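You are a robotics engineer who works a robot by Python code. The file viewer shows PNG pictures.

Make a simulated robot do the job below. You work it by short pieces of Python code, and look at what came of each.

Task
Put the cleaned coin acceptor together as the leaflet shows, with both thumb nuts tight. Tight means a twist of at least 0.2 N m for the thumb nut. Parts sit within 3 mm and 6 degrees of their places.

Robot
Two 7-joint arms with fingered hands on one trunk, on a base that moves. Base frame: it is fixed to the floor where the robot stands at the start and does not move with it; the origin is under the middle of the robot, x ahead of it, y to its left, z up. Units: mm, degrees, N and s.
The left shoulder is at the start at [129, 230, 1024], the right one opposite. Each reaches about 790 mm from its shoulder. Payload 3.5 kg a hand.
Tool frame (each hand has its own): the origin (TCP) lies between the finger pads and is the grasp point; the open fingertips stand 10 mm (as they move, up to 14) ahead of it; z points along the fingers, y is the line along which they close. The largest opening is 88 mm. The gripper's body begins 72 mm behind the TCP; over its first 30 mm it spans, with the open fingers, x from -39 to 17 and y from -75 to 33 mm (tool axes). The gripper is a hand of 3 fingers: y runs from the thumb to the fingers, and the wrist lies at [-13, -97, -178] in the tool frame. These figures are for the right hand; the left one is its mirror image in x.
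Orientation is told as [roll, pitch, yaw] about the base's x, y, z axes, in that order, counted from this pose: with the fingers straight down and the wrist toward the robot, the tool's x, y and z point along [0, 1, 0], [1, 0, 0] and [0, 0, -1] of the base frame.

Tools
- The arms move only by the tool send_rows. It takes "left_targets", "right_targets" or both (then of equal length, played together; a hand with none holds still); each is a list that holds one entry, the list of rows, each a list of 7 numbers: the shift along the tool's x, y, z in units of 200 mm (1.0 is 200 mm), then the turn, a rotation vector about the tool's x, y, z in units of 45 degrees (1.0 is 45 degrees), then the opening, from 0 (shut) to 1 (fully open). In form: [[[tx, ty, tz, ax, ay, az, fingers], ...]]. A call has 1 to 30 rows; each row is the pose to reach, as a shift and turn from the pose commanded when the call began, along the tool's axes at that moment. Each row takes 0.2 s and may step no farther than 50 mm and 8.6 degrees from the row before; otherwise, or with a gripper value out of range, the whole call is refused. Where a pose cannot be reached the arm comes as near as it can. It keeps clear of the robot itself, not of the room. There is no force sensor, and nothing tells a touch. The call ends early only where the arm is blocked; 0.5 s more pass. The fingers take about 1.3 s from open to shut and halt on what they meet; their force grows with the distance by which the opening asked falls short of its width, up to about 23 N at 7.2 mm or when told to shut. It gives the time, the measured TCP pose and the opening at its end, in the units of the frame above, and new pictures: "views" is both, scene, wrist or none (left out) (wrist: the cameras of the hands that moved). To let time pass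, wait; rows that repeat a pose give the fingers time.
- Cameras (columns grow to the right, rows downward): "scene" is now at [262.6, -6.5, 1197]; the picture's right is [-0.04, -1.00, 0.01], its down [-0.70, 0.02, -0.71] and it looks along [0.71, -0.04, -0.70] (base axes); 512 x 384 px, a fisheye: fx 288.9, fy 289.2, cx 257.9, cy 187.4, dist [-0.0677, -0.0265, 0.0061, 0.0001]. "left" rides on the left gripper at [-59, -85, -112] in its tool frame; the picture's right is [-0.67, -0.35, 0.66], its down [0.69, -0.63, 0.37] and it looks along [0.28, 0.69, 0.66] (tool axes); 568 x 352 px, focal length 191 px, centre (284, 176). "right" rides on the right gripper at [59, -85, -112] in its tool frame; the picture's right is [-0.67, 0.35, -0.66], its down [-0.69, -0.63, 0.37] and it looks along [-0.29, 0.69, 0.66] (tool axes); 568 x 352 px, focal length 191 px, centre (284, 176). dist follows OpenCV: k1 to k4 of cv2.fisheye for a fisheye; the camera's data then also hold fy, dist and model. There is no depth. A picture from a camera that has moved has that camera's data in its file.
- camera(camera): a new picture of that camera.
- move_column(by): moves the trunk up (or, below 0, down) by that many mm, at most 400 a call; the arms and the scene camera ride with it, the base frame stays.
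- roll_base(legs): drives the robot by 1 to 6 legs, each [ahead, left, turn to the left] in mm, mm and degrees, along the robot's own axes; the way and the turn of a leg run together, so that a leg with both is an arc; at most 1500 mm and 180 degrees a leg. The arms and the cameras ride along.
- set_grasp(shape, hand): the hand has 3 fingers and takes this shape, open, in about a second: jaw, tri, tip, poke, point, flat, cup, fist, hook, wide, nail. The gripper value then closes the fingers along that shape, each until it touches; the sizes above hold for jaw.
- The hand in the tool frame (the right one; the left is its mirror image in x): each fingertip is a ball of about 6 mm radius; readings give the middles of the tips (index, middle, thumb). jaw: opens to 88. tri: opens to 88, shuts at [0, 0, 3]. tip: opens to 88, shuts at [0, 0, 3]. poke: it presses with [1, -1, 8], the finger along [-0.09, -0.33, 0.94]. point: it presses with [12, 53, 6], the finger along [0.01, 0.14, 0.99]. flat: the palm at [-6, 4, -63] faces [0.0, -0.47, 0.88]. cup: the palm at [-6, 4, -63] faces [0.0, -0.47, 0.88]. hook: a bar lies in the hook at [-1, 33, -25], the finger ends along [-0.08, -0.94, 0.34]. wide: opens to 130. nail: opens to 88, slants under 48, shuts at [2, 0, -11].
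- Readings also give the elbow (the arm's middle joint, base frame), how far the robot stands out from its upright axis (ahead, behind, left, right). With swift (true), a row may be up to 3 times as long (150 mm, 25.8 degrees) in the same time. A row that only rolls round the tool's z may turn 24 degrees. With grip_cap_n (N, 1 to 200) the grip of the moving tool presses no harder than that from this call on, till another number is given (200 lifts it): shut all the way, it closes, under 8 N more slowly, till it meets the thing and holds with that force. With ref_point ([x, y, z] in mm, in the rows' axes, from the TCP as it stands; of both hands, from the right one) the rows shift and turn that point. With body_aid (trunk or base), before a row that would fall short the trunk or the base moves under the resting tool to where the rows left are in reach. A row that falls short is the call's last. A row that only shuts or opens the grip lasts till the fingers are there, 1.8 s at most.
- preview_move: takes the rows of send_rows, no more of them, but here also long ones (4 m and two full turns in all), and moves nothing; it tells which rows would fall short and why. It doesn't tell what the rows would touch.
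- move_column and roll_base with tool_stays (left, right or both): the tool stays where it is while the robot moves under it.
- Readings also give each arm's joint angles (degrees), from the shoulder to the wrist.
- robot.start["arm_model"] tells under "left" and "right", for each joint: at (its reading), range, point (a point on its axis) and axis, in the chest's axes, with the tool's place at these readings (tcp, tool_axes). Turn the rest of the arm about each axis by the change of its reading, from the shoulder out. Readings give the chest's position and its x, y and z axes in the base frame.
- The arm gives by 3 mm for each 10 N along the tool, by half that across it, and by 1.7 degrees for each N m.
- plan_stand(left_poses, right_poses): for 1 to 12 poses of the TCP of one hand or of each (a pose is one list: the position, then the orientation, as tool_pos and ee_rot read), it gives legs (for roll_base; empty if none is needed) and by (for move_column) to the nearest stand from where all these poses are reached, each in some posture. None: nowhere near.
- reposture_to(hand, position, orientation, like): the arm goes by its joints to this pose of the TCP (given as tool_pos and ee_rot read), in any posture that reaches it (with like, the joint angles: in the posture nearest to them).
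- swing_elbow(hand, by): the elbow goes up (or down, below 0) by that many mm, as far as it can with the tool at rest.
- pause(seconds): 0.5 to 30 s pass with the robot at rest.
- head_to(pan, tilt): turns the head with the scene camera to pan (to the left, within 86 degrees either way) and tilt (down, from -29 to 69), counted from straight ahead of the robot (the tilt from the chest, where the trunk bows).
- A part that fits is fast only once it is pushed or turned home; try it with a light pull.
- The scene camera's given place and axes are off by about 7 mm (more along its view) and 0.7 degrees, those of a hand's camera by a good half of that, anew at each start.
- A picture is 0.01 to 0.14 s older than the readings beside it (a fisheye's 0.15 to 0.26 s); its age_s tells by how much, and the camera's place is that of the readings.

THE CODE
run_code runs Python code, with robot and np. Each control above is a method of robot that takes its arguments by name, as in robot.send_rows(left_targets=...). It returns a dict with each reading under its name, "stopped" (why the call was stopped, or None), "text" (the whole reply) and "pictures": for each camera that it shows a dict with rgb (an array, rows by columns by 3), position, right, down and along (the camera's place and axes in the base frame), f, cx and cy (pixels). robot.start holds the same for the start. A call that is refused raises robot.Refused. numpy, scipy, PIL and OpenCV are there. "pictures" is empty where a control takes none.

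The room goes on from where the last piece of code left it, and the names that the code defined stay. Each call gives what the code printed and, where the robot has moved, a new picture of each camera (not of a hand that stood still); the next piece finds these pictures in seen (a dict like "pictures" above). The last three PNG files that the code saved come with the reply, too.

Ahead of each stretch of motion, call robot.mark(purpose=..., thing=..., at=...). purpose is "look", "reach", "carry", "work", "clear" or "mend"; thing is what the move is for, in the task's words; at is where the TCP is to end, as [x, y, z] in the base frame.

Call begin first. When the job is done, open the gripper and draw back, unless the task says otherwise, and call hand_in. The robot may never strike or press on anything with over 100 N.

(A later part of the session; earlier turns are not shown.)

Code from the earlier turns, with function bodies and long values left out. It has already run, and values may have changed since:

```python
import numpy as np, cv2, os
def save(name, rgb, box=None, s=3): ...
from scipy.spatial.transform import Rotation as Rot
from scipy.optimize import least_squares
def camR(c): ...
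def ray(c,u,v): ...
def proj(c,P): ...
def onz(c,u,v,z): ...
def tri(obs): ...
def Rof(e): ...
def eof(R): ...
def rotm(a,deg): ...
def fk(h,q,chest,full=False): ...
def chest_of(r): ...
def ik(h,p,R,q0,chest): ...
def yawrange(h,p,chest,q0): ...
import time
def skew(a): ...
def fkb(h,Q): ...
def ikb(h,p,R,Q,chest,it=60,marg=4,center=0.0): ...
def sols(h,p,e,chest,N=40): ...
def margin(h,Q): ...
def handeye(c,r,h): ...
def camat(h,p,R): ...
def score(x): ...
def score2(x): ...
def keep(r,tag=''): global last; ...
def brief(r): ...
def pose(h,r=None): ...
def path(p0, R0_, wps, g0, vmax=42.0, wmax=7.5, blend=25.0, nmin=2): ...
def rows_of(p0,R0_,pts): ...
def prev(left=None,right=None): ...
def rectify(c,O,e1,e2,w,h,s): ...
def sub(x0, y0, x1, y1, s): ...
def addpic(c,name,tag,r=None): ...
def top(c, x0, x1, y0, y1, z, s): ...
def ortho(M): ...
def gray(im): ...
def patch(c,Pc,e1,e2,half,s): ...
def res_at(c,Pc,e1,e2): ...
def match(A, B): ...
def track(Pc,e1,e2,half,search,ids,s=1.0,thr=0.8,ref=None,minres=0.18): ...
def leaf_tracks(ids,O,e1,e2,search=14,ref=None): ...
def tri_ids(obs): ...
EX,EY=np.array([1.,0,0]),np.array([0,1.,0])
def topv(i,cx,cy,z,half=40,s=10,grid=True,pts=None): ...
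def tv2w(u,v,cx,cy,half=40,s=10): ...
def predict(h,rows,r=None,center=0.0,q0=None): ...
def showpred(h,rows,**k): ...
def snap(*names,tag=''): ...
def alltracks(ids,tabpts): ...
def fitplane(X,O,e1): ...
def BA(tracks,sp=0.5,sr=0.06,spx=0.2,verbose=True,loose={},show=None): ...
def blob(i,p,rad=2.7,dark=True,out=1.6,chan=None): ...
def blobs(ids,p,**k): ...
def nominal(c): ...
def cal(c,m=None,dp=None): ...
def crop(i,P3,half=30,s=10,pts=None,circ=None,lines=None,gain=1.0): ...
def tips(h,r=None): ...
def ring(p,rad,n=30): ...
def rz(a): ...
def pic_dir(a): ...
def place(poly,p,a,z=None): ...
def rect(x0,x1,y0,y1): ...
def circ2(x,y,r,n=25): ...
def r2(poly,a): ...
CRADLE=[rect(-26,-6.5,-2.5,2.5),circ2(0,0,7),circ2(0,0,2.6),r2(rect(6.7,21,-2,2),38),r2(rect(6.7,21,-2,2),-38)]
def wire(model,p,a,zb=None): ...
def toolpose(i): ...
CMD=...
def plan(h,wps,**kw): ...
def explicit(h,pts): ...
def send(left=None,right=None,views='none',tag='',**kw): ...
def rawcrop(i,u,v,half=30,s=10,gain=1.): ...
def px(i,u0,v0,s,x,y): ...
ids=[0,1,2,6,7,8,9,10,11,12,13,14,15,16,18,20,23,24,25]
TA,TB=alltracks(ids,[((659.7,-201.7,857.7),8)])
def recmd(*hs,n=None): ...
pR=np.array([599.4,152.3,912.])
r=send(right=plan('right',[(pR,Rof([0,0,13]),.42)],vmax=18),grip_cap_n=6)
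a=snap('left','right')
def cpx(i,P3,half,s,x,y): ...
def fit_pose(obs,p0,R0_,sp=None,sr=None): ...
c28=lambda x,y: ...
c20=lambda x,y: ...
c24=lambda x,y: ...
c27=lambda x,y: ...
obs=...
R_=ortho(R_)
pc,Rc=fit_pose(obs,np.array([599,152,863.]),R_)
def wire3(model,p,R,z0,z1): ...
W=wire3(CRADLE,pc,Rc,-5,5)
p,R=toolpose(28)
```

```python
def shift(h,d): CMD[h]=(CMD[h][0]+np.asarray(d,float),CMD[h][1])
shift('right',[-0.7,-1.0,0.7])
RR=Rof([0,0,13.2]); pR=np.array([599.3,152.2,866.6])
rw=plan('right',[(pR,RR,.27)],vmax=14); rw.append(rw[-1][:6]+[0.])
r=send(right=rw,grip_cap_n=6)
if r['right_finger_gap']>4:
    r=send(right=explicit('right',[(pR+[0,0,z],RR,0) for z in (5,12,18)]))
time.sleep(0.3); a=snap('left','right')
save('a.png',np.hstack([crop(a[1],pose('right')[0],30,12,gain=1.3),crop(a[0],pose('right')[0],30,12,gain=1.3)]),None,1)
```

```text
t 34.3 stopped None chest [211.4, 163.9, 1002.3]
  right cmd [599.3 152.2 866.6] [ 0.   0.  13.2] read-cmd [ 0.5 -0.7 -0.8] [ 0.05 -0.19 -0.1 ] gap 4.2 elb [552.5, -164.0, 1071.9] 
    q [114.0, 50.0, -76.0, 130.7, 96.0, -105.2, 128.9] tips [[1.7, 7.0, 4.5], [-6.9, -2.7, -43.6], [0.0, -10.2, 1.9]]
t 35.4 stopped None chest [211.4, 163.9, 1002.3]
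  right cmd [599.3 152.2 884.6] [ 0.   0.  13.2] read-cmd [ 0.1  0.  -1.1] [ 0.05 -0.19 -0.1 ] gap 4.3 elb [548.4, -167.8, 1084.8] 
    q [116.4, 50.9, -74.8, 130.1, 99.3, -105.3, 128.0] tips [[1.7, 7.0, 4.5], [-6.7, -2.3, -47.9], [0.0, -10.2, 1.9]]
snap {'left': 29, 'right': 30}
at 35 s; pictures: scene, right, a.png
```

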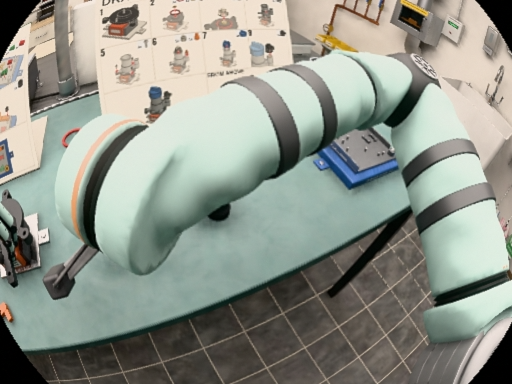

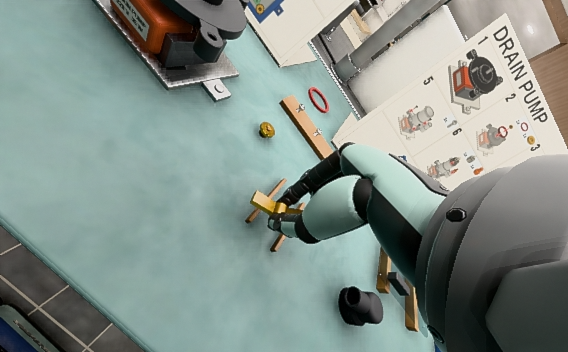

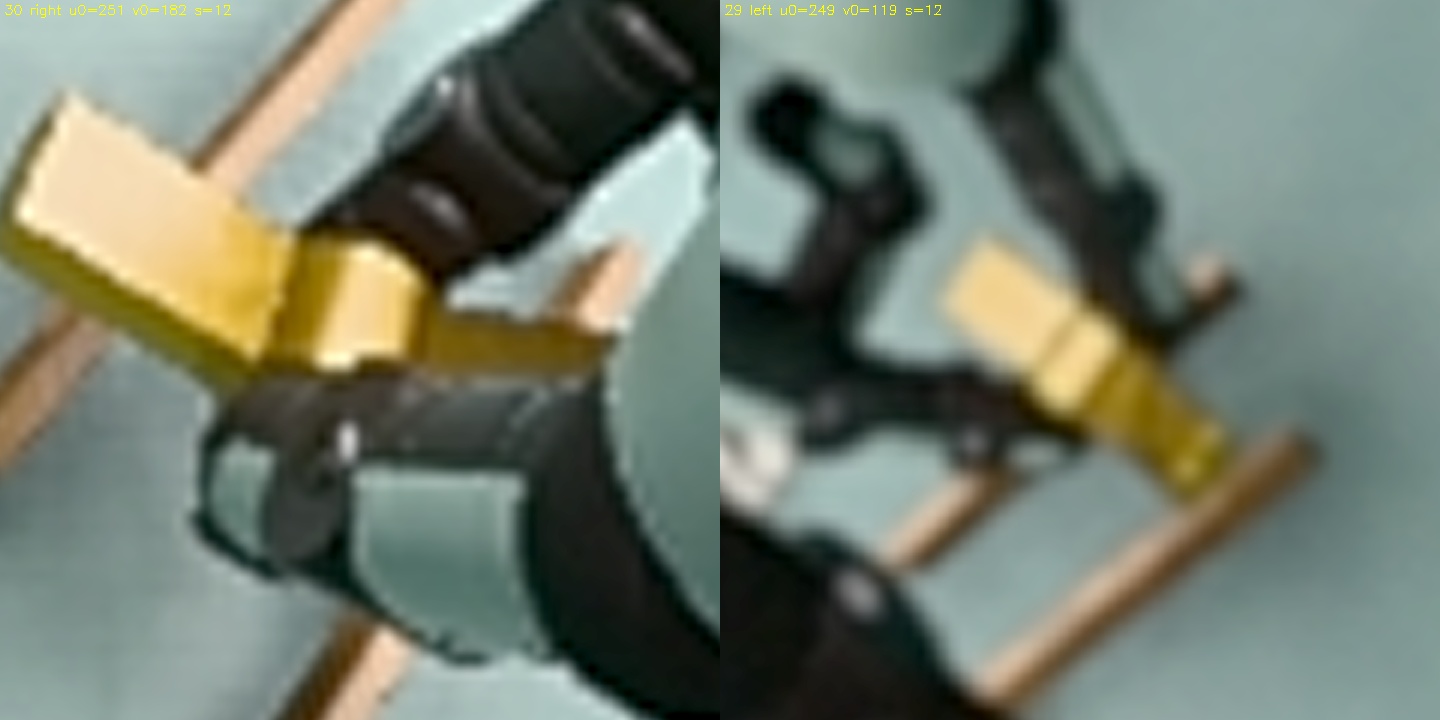

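```python
RR=Rof([0,-8,13.2]); pS=np.array([600,203,863.6])
rw=plan('right',[([600,190,886],RR,0),([600,203,878],RR,0),(pS,RR,0,7)],vmax=18,blend=10)
r=send(right=rw); time.sleep(0.3); a=snap('left','right')
save('a.png',np.hstack([crop(a[1],pose('right')[0],30,12,gain=1.3),crop(a[0],pose('right')[0],30,12,gain=1.3)]),None,1)
```

```text
t 37.1 stopped None chest [209.3, 165.1, 1005.3]
  right cmd [600.  203.  863.6] [-0.  -8.  13.2] read-cmd [ 0.8  1.2 -1.2] [-0.1  -0.02  0.19] gap 1.6 elb [565.9, -109.9, 1069.3] 
    q [115.5, 39.2, -79.4, 127.4, 88.3, -110.3, 138.5] tips [[0.3, 7.8, 4.4], [-7.0, -3.8, -44.5], [-0.4, -10.3, 2.6]]
snap {'left': 31, 'right': 32}
at 37 s; pictures: scene, right, a.png
```

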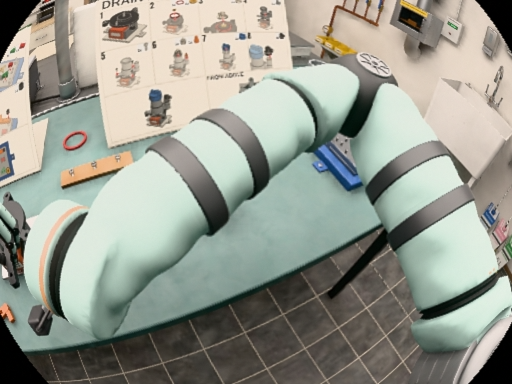

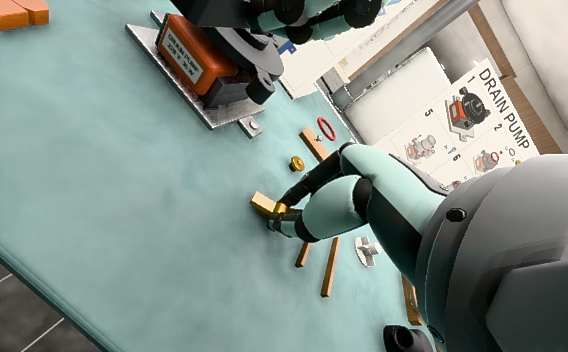

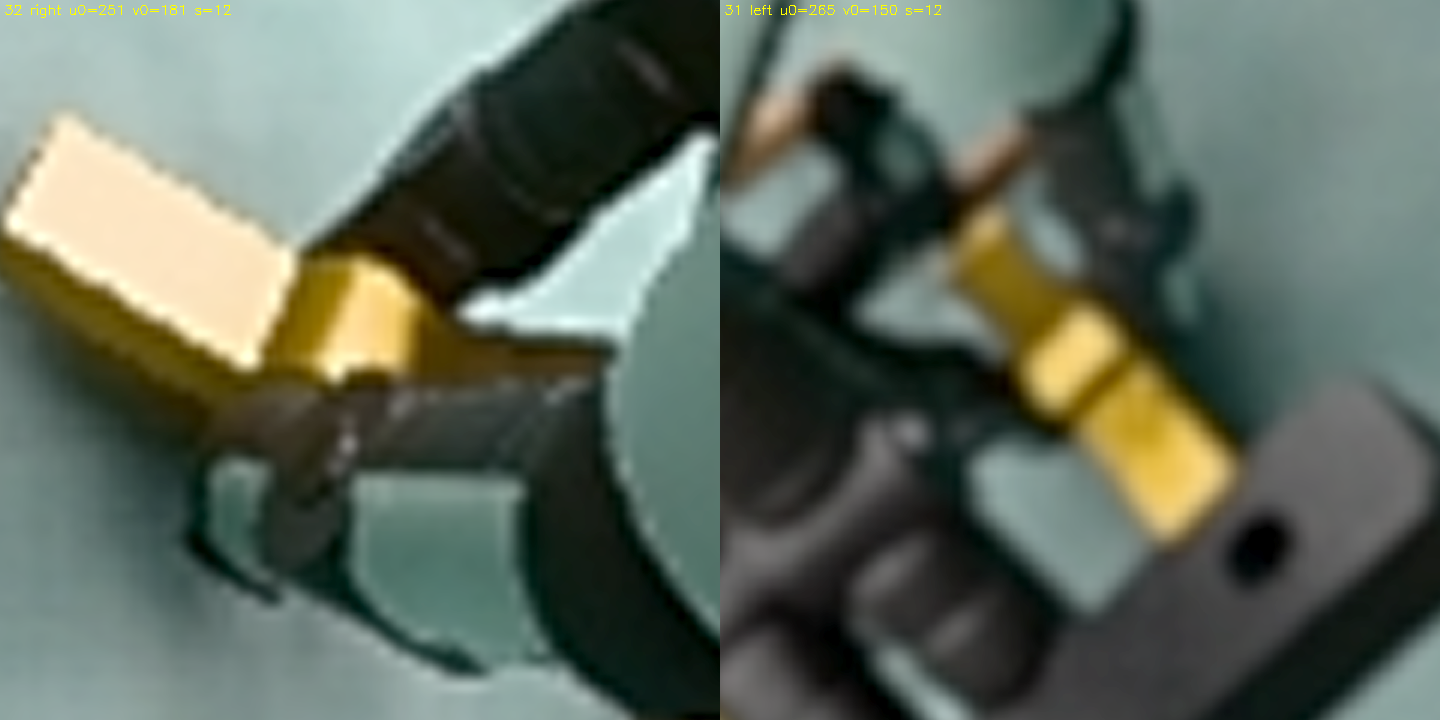

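```python
R1=Rof([0,0,15]); ey=R1[:,1]; exx=R1[:,0]
pU=pS+np.array([0,0,11.5])-8.5*exx
pts=[(pS,RR,.2),(pS+[0,0,3],Rof([0,-4,14]),.36),(pU,R1,.42),(pU-8*ey,R1,.42),(pU-14*ey,R1,.42),(pU-20*ey,R1,.42),(pU-26*ey,R1,.42),(pU-27*ey+[0,0,12],R1,.42),(pU-22*ey+[0,0,30]+8*exx,R1,.42)]
r=send(right=explicit('right',pts)); time.sleep(0.3); a=snap('left','right')
save('a.png',np.hstack([topv(a[1],585,200,861,45,8),topv(a[0],585,200,861,45,8)]),None,1)
```

```text
t 40.2 stopped None chest [209.2, 165.3, 1005.3]
  right cmd [578.9 196.8 905.1] [ 0.  0. 15.] read-cmd [ 0.3  0.5 -0.7] [ 0.17 -0.26 -0.2 ] gap 36.6 elb [554.1, -118.0, 1105.1] 
    q [121.6, 42.6, -74.7, 125.9, 103.6, -107.1, 131.9] tips [[-0.3, 23.9, 3.0], [-7.4, -2.8, -39.6], [0.0, -24.3, 1.8]]
snap {'left': 33, 'right': 34}
at 40 s; pictures: scene, right, a.png
```

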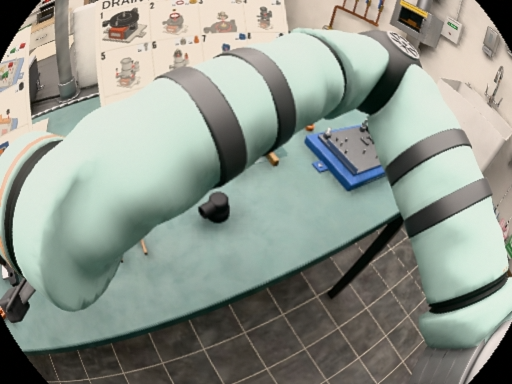

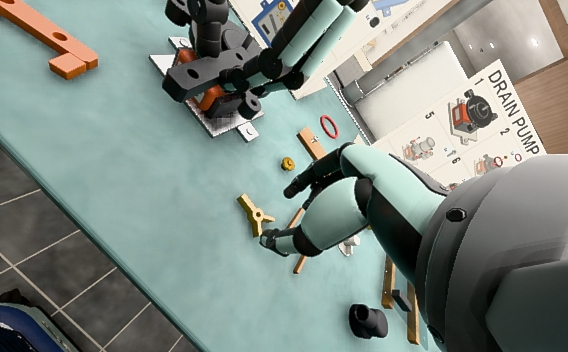

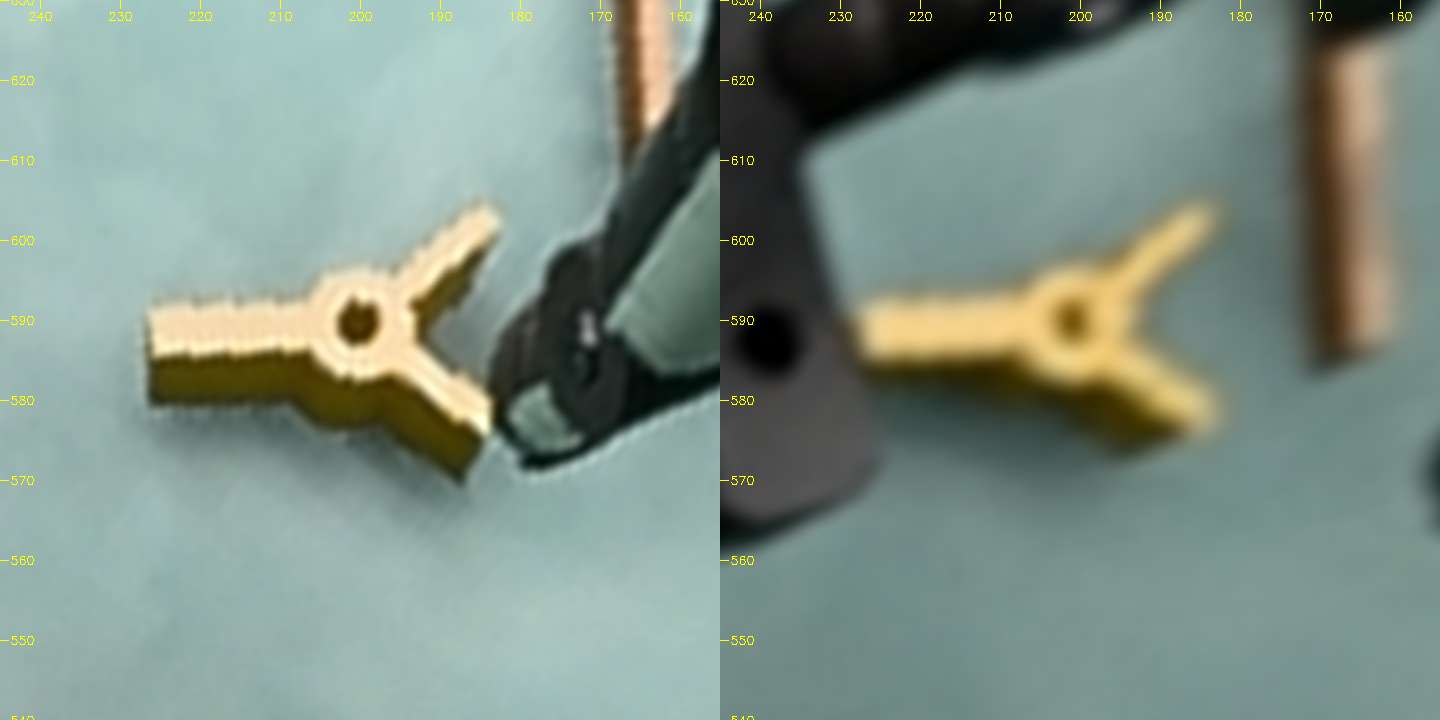

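```python
Hc=blobs([33,34],(589.8,200.3,861),rad=2.4); print(tri_ids(Hc))
cr=blob(34,(589.8,200.3,861),rad=2.4)[1]; ang=2.6
p,R=toolpose(34); print(p-CMD['right'][0])
RR=Rof([0,-4,ang]); pG=cr+12.3*rz(ang)@EY+0.8*rz(ang)@EX; pG[2]=861.0
robot.mark(purpose="reach",thing="brass cradle",at=pG.tolist())
rw=plan('right',[(pG+[0,0,20],RR,.24),(pG,RR,.2,10)],vmax=16,blend=12); rw.append(rw[-1][:6]+[0.])
r=send(right=rw,grip_cap_n=6); time.sleep(0.3); a=snap('left','right')
W=wire(CRADLE,cr,ang,851)
save('a.png',np.hstack([crop(a[1],pose('right')[0],30,12,gain=1.3,lines=W),crop(a[0],pose('right')[0],30,12,gain=1.3,lines=W)]),None,1)
```

```text
[(33, [589.9, 200.9], 2.5), (34, [589.6, 200.2], 2.7)]
(array([590.47, 199.98, 859.85]), [array([0., 0.]), array([ 0., -0.])])
[ 0.44  0.6  -0.84]
t 42.5 stopped None chest [211.5, 164.6, 1002.9]
  right cmd [589.9 212.6 861. ] [ 0.  -4.   2.6] read-cmd [-0.2  1.8 -1.7] [ 0.3  -0.09  0.32] gap 12.0 elb [560.3, -72.3, 1100.0] 
    q [123.9, 34.2, -84.4, 122.6, 99.8, -112.2, 151.8] tips [[0.5, 6.3, 2.3], [-6.8, -3.2, -46.7], [1.2, -10.7, 1.6]]
snap {'left': 35, 'right': 36}
at 42 s; pictures: scene, right, a.png
```

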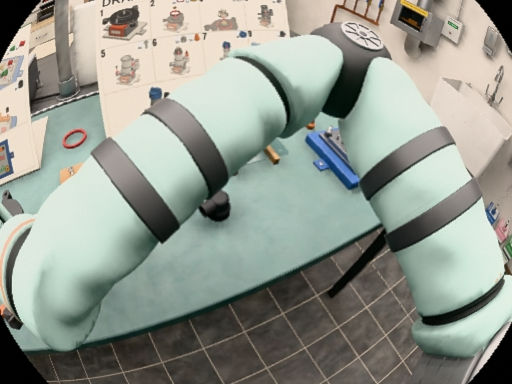

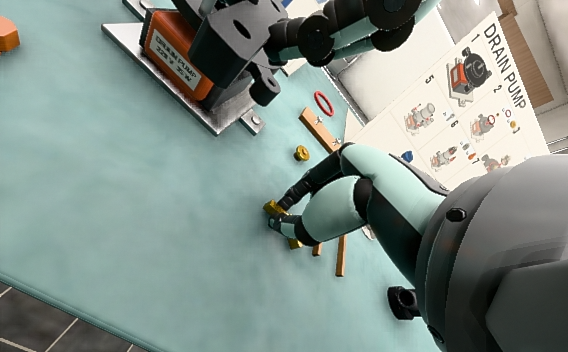

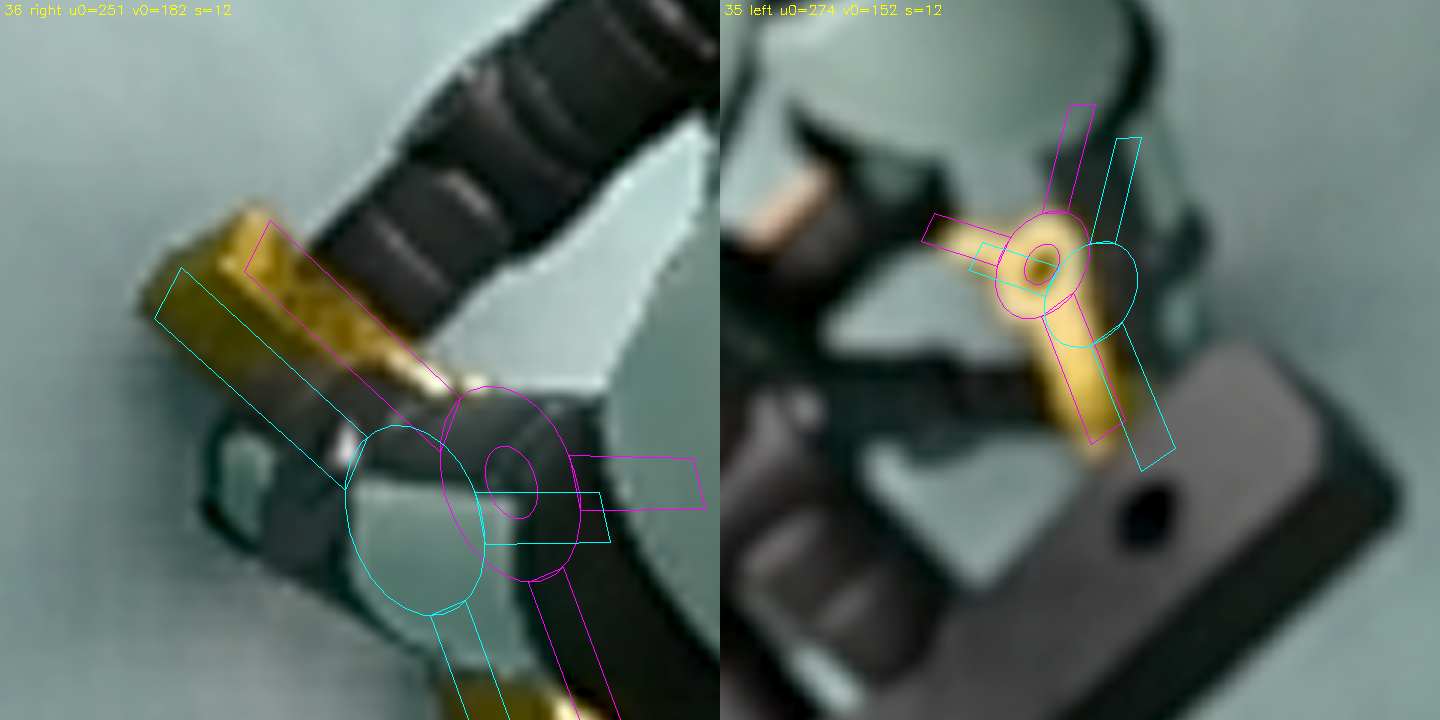

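```python
robot.mark(purpose="carry",thing="brass cradle",at=[695,-266,885])
p0=CMD['right'][0]
r=send(right=explicit('right',[(p0+[0,-y,z],RR,0) for y,z in ((0,6),(0,14),(2,22),(8,32),(16,46),(22,58))])); time.sleep(0.3); a=snap('left','right')
p,R=toolpose(a[1]); cr2=cr+CMD['right'][0]-p0+(p-CMD['right'][0]); W=wire(CRADLE,cr2,ang,cr2[2]-10)
save('a.png',np.hstack([crop(a[1],pose('right')[0],30,12,gain=1.3,lines=W),crop(a[0],pose('right')[0],30,12,gain=1.3,lines=W)]),None,1)
```

```text
t 44.2 stopped None chest [211.6, 164.4, 1002.8]
  right cmd [589.9 190.6 919. ] [-0.  -4.   2.6] read-cmd [-0.8  0.7  0.5] [ 0.3  -0.09  0.32] gap 6.7 elb [545.0, -105.1, 1138.1] 
    q [129.8, 41.9, -79.9, 124.7, 108.5, -111.9, 146.5] tips [[1.8, 5.3, 3.2], [-8.0, -2.2, -48.6], [0.2, -8.9, 2.0]]
snap {'left': 37, 'right': 38}
at 44 s; pictures: scene, right, a.png
```

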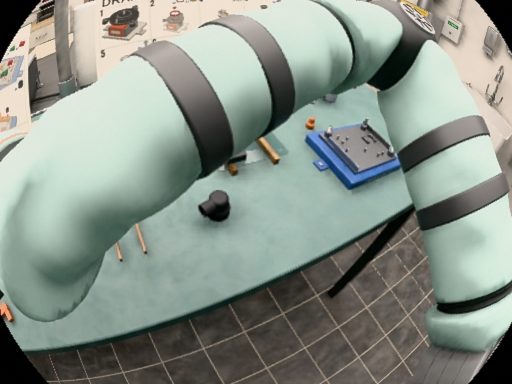

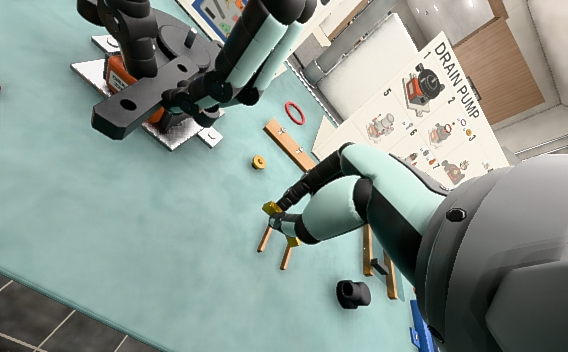

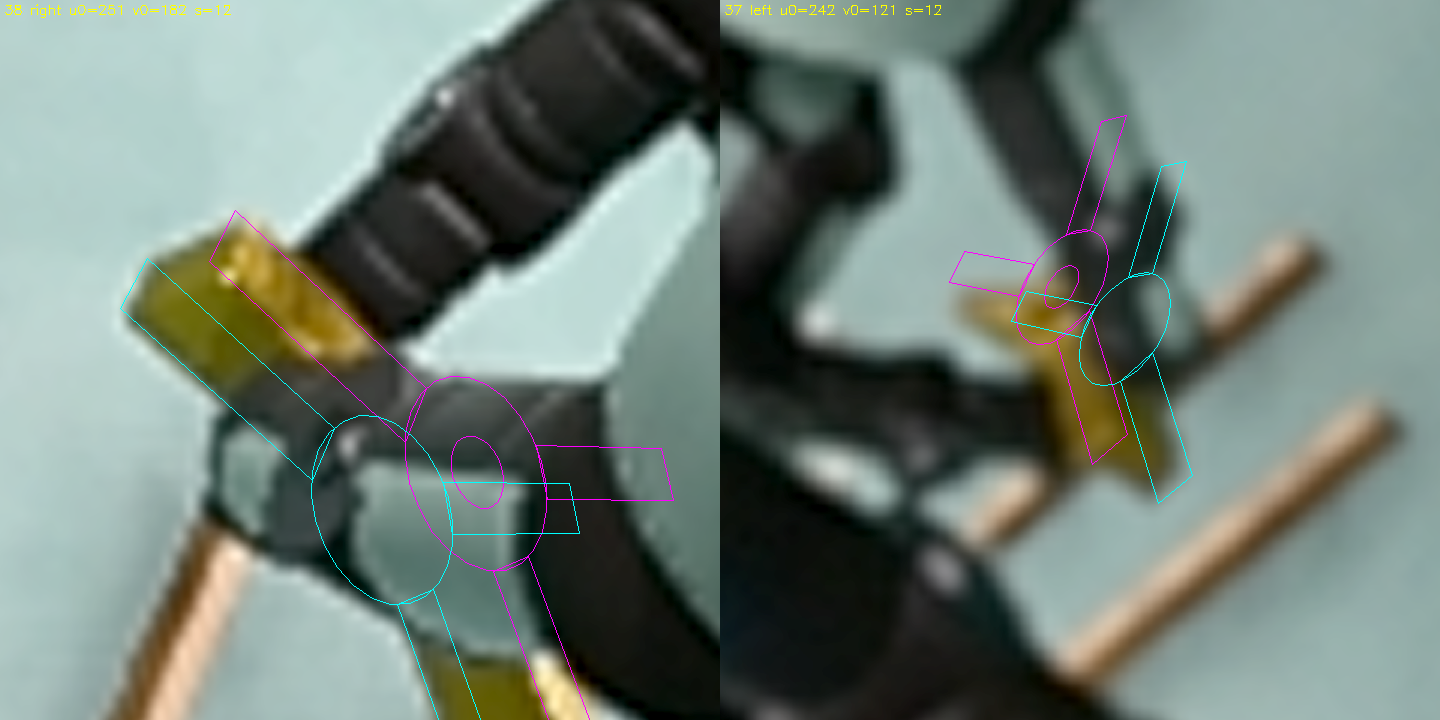

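```python
p0=CMD['right'][0]
r=send(right=explicit('right',[(p0+[0,-2,6],RR,0),(p0+[0,-4,14],RR,0)]),grip_cap_n=11); time.sleep(0.3); a=snap('left','right')
save('a.png',np.hstack([rawcrop(i,281,214,36,6,1.5) for i in(36,38,a[1])]),None,1)
```

```text
t 45.7 stopped None chest [210.2, 164.5, 1002.0]
  right cmd [589.9 186.6 933. ] [-0.  -4.   2.6] read-cmd [ 0.8  0.5 -0.2] [ 0.3  -0.09  0.32] gap 5.0 elb [542.3, -111.1, 1139.2] 
    q [130.8, 43.2, -78.3, 124.4, 111.1, -112.9, 145.4] tips [[0.8, 4.3, 3.3], [-8.0, -2.2, -48.6], [0.7, -8.8, 1.7]]
snap {'left': 39, 'right': 40}
at 46 s; pictures: scene, right, a.png
```

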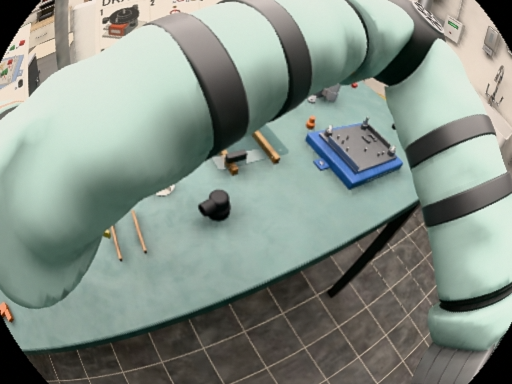

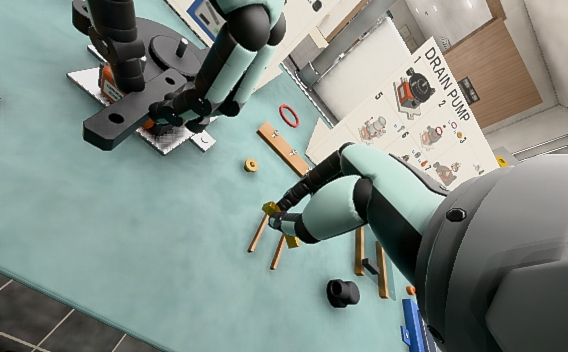

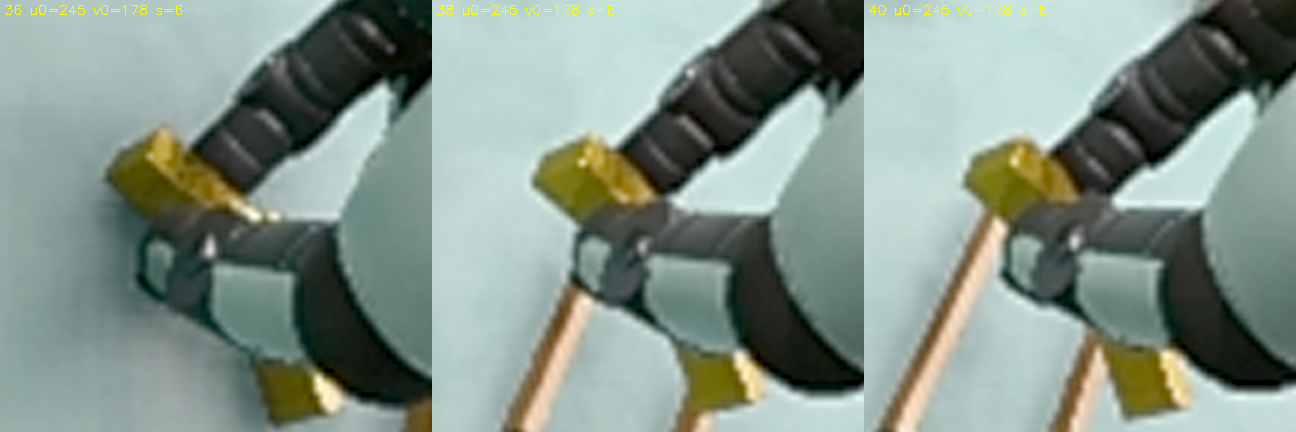

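```python
r=keep(robot.roll_base(legs=[[0,-325,0]]),'roll4'); brief(r); recmd()
RR=Rof([0,-4,3.3]); pH=np.array([691.6,-266.1,925.])
rwR=plan('right',[([660,-230,940],RR,0),(pH,RR,0)],vmax=35)
rwL=plan('left',[([672,-158,975],Rof([0,0,-75]),0)],vmax=32)
t=prev(rwL,rwR); showpred('left',rwL); showpred('right',rwR)
if t.startswith('every row'):
    r=send(rwL,rwR); time.sleep(0.2); a=snap('left','right','scene')
    save('a.png',np.hstack([crop(a[1],[692,-272,900],45,8,gain=1.3),crop(a[0],[692,-272,900],45,8,gain=1.3)]),None,1)
```

```text
t 48.0 stopped None base [139.2, -165.6, 0.5] chest [214.0, -161.8, 1001.0]
  left [569.6, -27.4, 950.0] [0.1, 0.1, -78.0] gap 7.9 q [106.2, 87.3, -60.5, 127.5, 139.9, -71.2, 7.5] elb [423.3, 316.6, 1084.7]
  right [592.9, -139.7, 933.5] [0.2, -4.1, 2.5] gap 5.0 q [130.9, 43.2, -78.3, 124.5, 111.1, -112.9, 145.4] elb [542.8, -438.6, 1146.5]
  pics {'scene': 41}
7 rows: every row is in reach
left fingertips at the last pose, as now bent (base frame): [[670.0, -170.0, 972.0], [683.0, -166.0, 973.0], [669.0, -149.0, 974.0]]
right fingertips at the last pose, as now bent (base frame): [[696.0, -267.0, 922.0], [687.0, -276.0, 973.0], [683.0, -268.0, 922.0]]
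left pred q [117.  55. -67.  97. 131. -76.  16.] err 0.0 elbow end [ 536.  195. 1092.] min elbow z 1085
right pred q [ 111.   66.  -68.  122.   98. -102.  112.] err 0.0 elbow end [ 516. -563. 1078.] min elbow z 1078
t 49.8 stopped None chest [214.1, -164.5, 1002.0]
  left cmd [ 672. -158.  975.] [  0.   0. -75.] read-cmd [-0.6 -2.7 -0.1] [ 0.14  0.24 -0.2 ] gap 7.9 elb [534.2, 192.7, 1090.3] 
    q [116.5, 55.0, -66.7, 97.5, 131.0, -76.4, 16.5] tips [[-3.7, 8.9, 3.1], [8.9, 8.9, 2.8], [0.5, -11.0, 2.1]]
  right cmd [ 691.6 -266.1  925. ] [-0.  -4.   3.3] read-cmd [ 1.  -3.6 -1.6] [ 0.3   0.02 -0.08] gap 5.0 elb [509.7, -568.4, 1083.7] 
    q [111.8, 66.1, -69.9, 122.3, 97.1, -101.1, 112.3] tips [[0.8, 4.3, 3.3], [-8.0, -2.2, -48.6], [0.7, -8.8, 1.7]]
snap {'left': 42, 'right': 43, 'scene': 44}
at 50 s; pictures: scene, right, left, a.png
```

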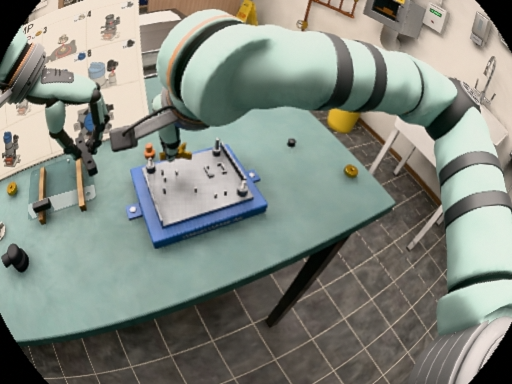

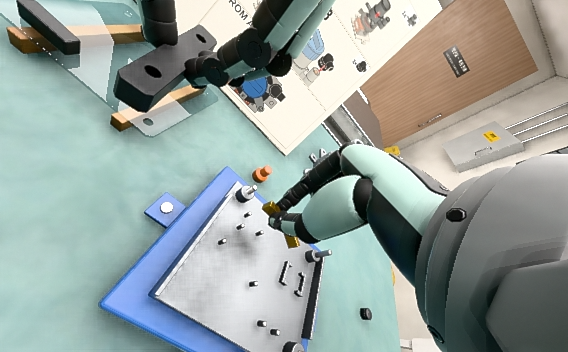

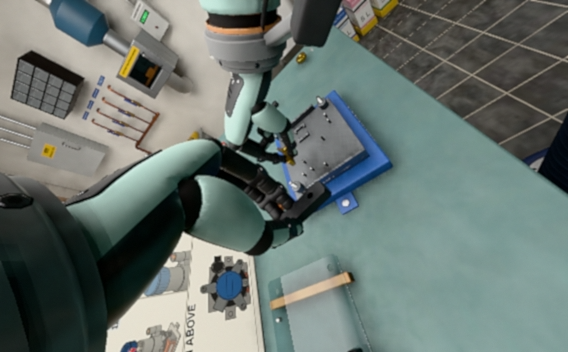

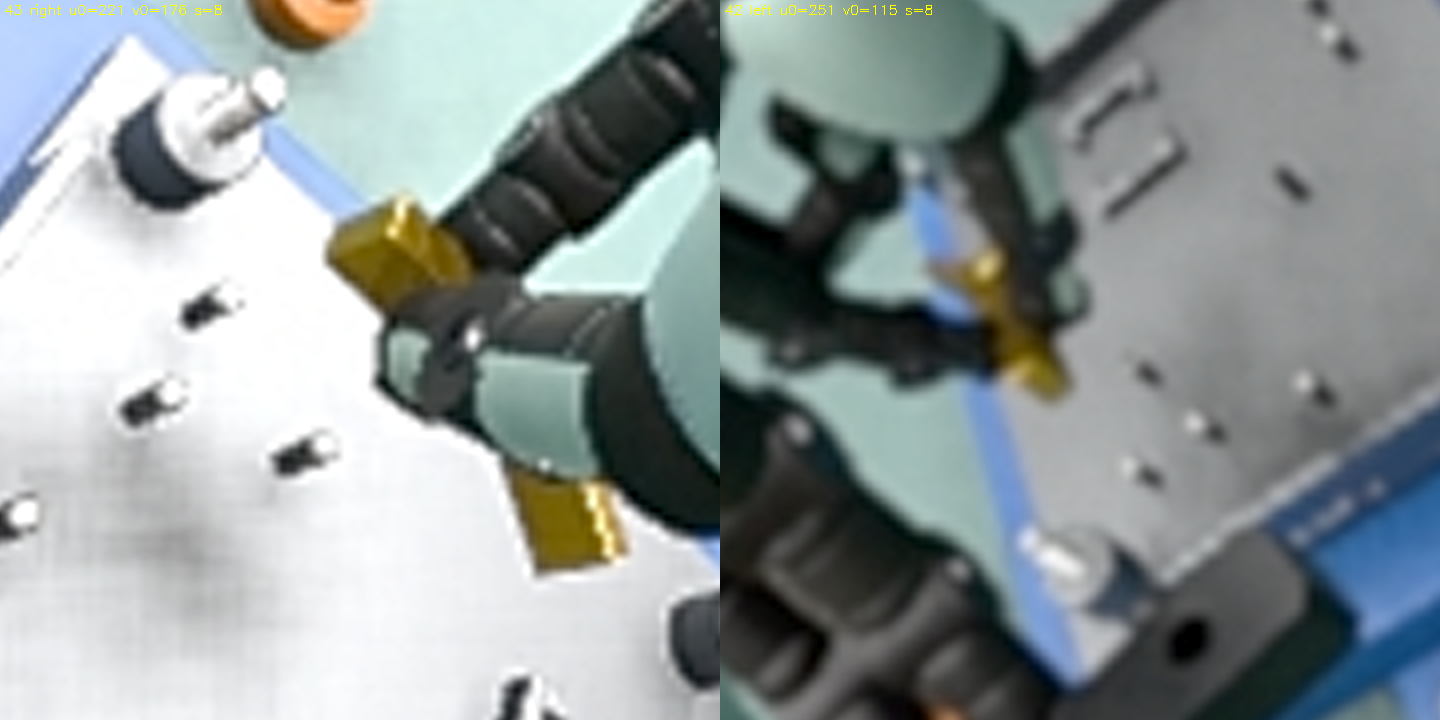

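```python
ZP=876.5; HP=8.
PINS=dict(sA=(700,-257.5),sB=(684.5,-258.5),piv=(692.8,-278.3),rL=(663,-252.5),rR=(652.5,-295.5),gL=(633.8,-318),gR=(634.6,-333))
def pinobs(i,xy,zp=None,h=None,r=1.5):
    zp=ZP if zp is None else zp; h=HP if h is None else h
    c=cal(i); m=np.array([xy[0],xy[1],zp+h/2]); d=c['position']-m; d[2]=0; d/=np.linalg.norm(d)
    off=proj(c,m+0.785*r*d)[0]-proj(c,m)[0]; uv=proj(c,m)[0]+off
    ax=proj(c,m+[0,0,h/2])[0]-proj(c,m-[0,0,h/2])[0]; L=np.linalg.norm(ax); ax/=L; nx=np.array([-ax[1],ax[0]])
    w_=np.linalg.norm(proj(c,m+r*np.array([-d[1],d[0],0]))[0]-proj(c,m)[0])
    g=gray(c['rgb']); H,W=g.shape
    if not(8<uv[0]<W-8 and 6<uv[1]<H-6): return None
    a,b=np.meshgrid(np.arange(-L/2-3,L/2+3.01,.25),np.arange(-w_-2.5,w_+2.51,.25))
    for it in range(5):
        U=uv+a[...,None]*ax+b[...,None]*nx
        A=cv2.remap(g,U[...,0].astype(np.float32),U[...,1].astype(np.float32),cv2.INTER_CUBIC,borderMode=cv2.BORDER_REPLICATE)
        bg=np.median(np.r_[A[:2].ravel(),A[-2:].ravel()]); lo=np.percentile(A,3)
        w=np.clip(((bg-A)/(bg-lo+1e-6)-0.2)/0.5,0,1)
        uv=uv+(w*a).sum()/w.sum()*ax+(w*b).sum()/w.sum()*nx
    return (i,*(uv-off))
TP={}
for k,xy in PINS.items():
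    o=[pinobs(i,xy) for i in (24,25,42,43,44)]; o=[x for x in o if x]; TP[k]=o; print(k,[x[0] for x in o],*tri_ids(o))
save('a.png',crop(43,[672,-295,880],75,9),None,1)
save('b.png',np.hstack([crop(44,[692,-272,905],30,12,gain=1.3),crop(42,[692,-272,915],30,12,gain=1.5)]),None,1)
```

```text
sA [24, 25, 42, 43, 44] [ 694.67 -257.09  882.03] [array([-0.4,  0.3]), array([ 0.4, -0.5]), array([-1.2, -0.4]), array([-2. , -0.2]), array([-0.1,  0.2])]
sB [24, 25, 42, 43, 44] [ 680.17 -257.64  882.98] [array([0. , 0.3]), array([0.6, 0.4]), array([-0.9, -0.4]), array([-1.6, -1.3]), array([-0.1, -0. ])]
piv [24, 25, 42, 43, 44] [ 688.48 -277.44  881.55] [array([-0.7,  0.4]), array([0.3, 0. ]), array([-1.2, -0.5]), array([-2.2, -0.1]), array([ 0. , -0.8])]
rL [24, 25, 42, 43, 44] [ 661.98 -252.73  878.94] [array([-0.9, -0.8]), array([ 0.6, -0.1]), array([-1.1, -1.5]), array([-1.5, -1.7]), array([0.2, 0.5])]
rR [24, 25, 42, 43, 44] [ 649.54 -294.89  882.62] [array([-0.1,  0.2]), array([ 0.5, -0.5]), array([ 0.4, -0. ]), array([-2. , -0.5]), array([ 0.3, -1. ])]
gL [25, 42, 43, 44] [ 630.55 -317.03  883.38] [array([ 0.4, -0.4]), array([0.5, 0. ]), array([-1.3, -0.1]), array([ 0.1, -0.7])]
gR [25, 42, 43, 44] [ 633.08 -332.54  879.42] [array([0.5, 0.3]), array([-1.3, -1.4]), array([-3.1, -2.4]), array([0. , 0.2])]
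at 50 s; pictures: a.png, b.png
```

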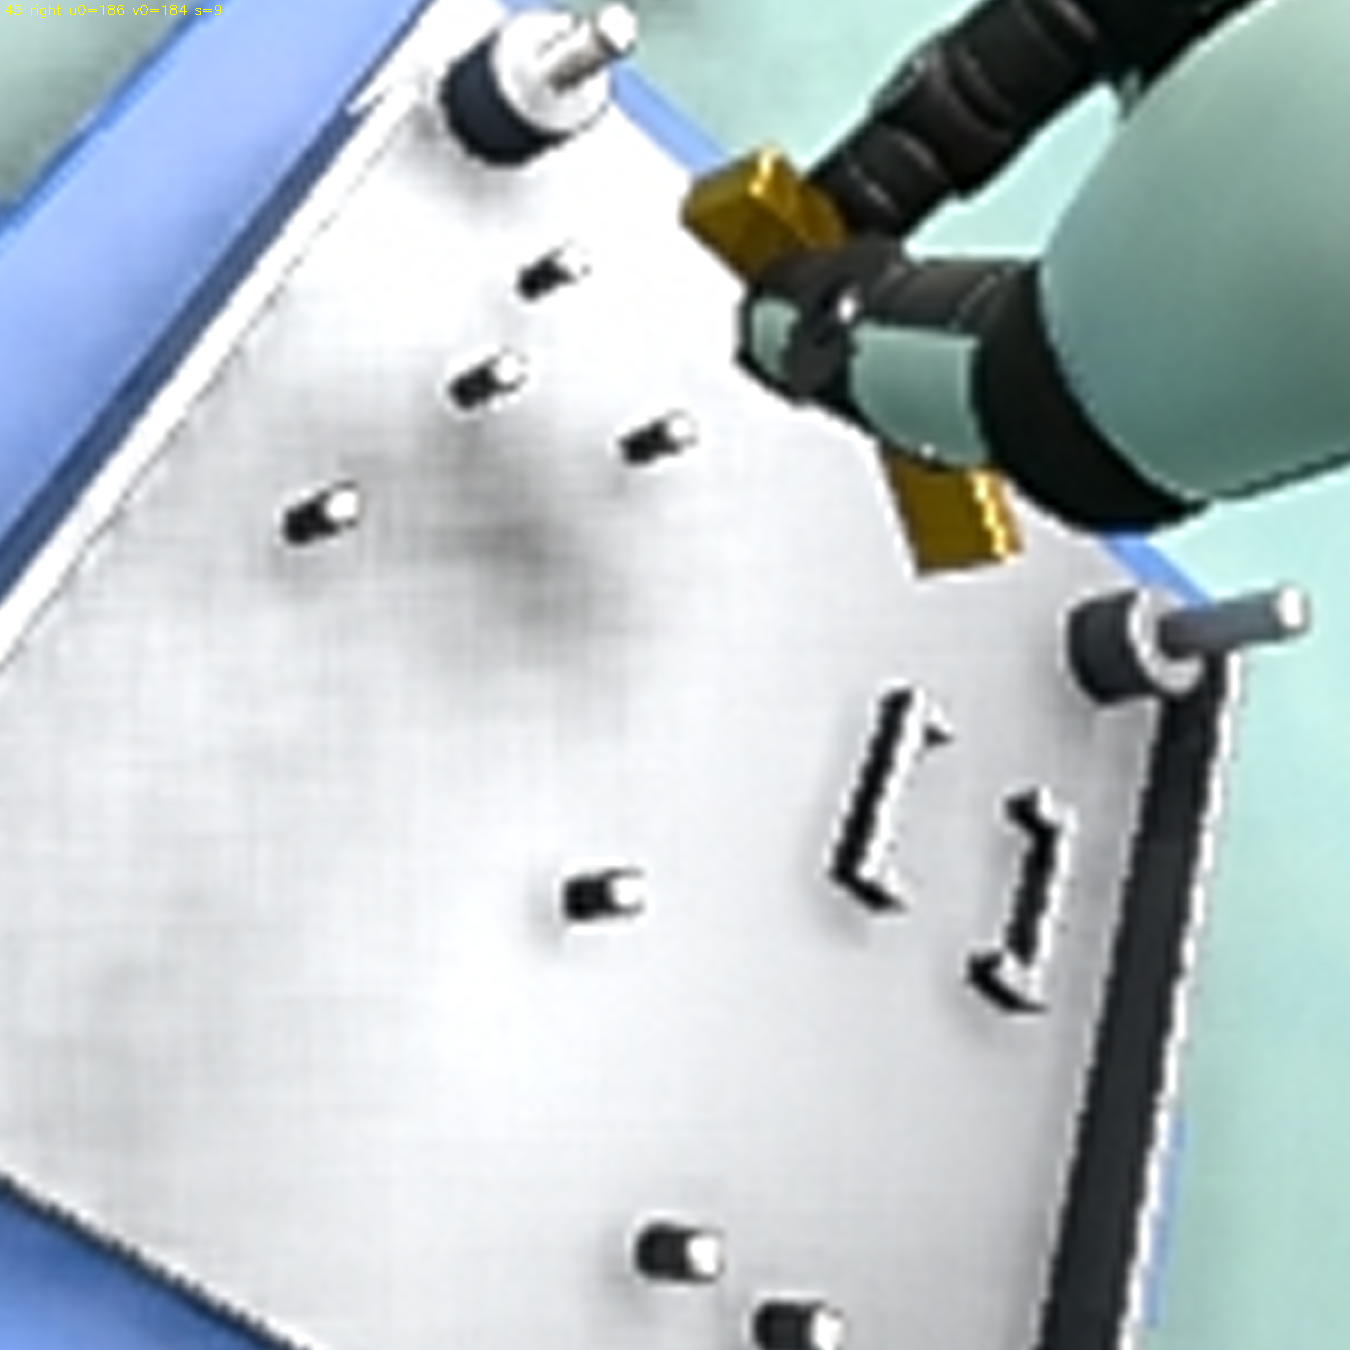

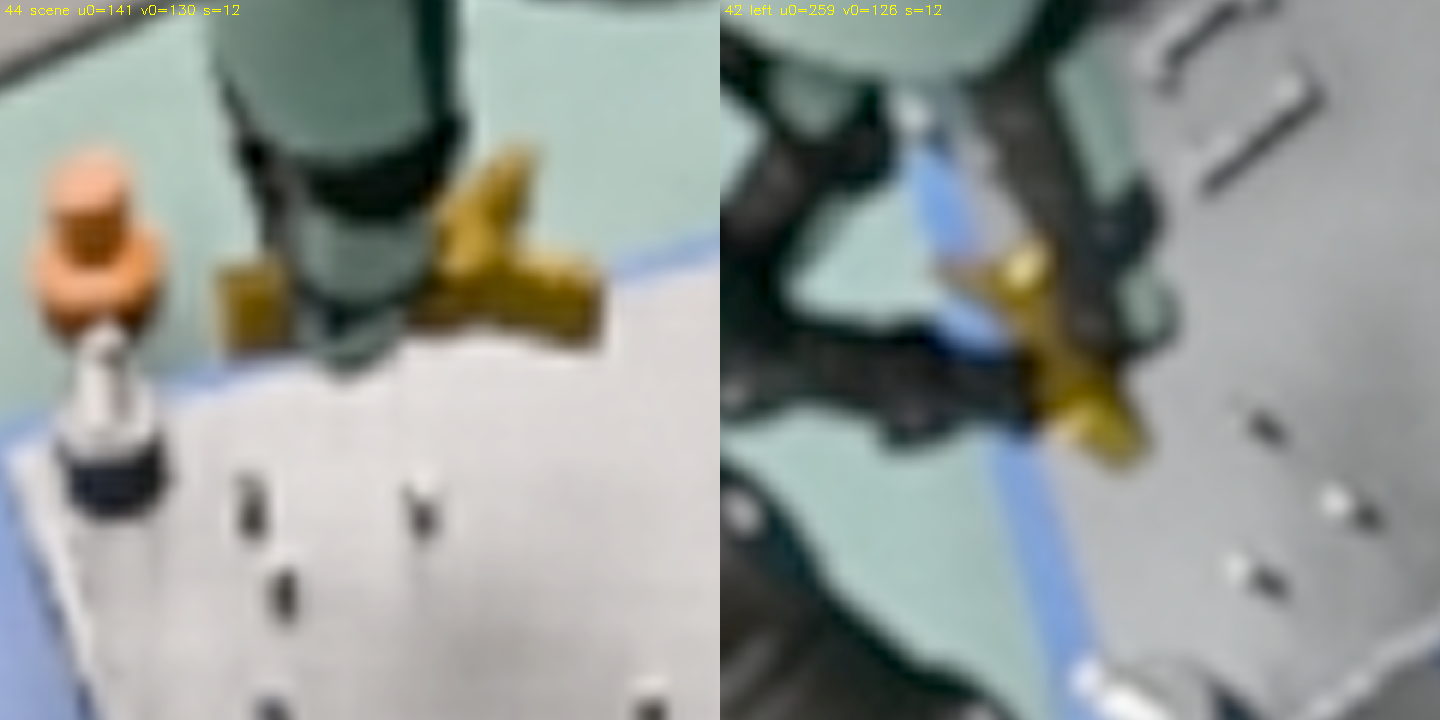

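```python
save('a.png',rawcrop(43,215,255,125,6),None,1)
save('b.png',rawcrop(44,197,195,75,9),None,1)
save('c.png',rawcrop(42,333,150,68,10,1.4),None,1)
```

```text
at 50 s; pictures: a.png, b.png, c.png
```

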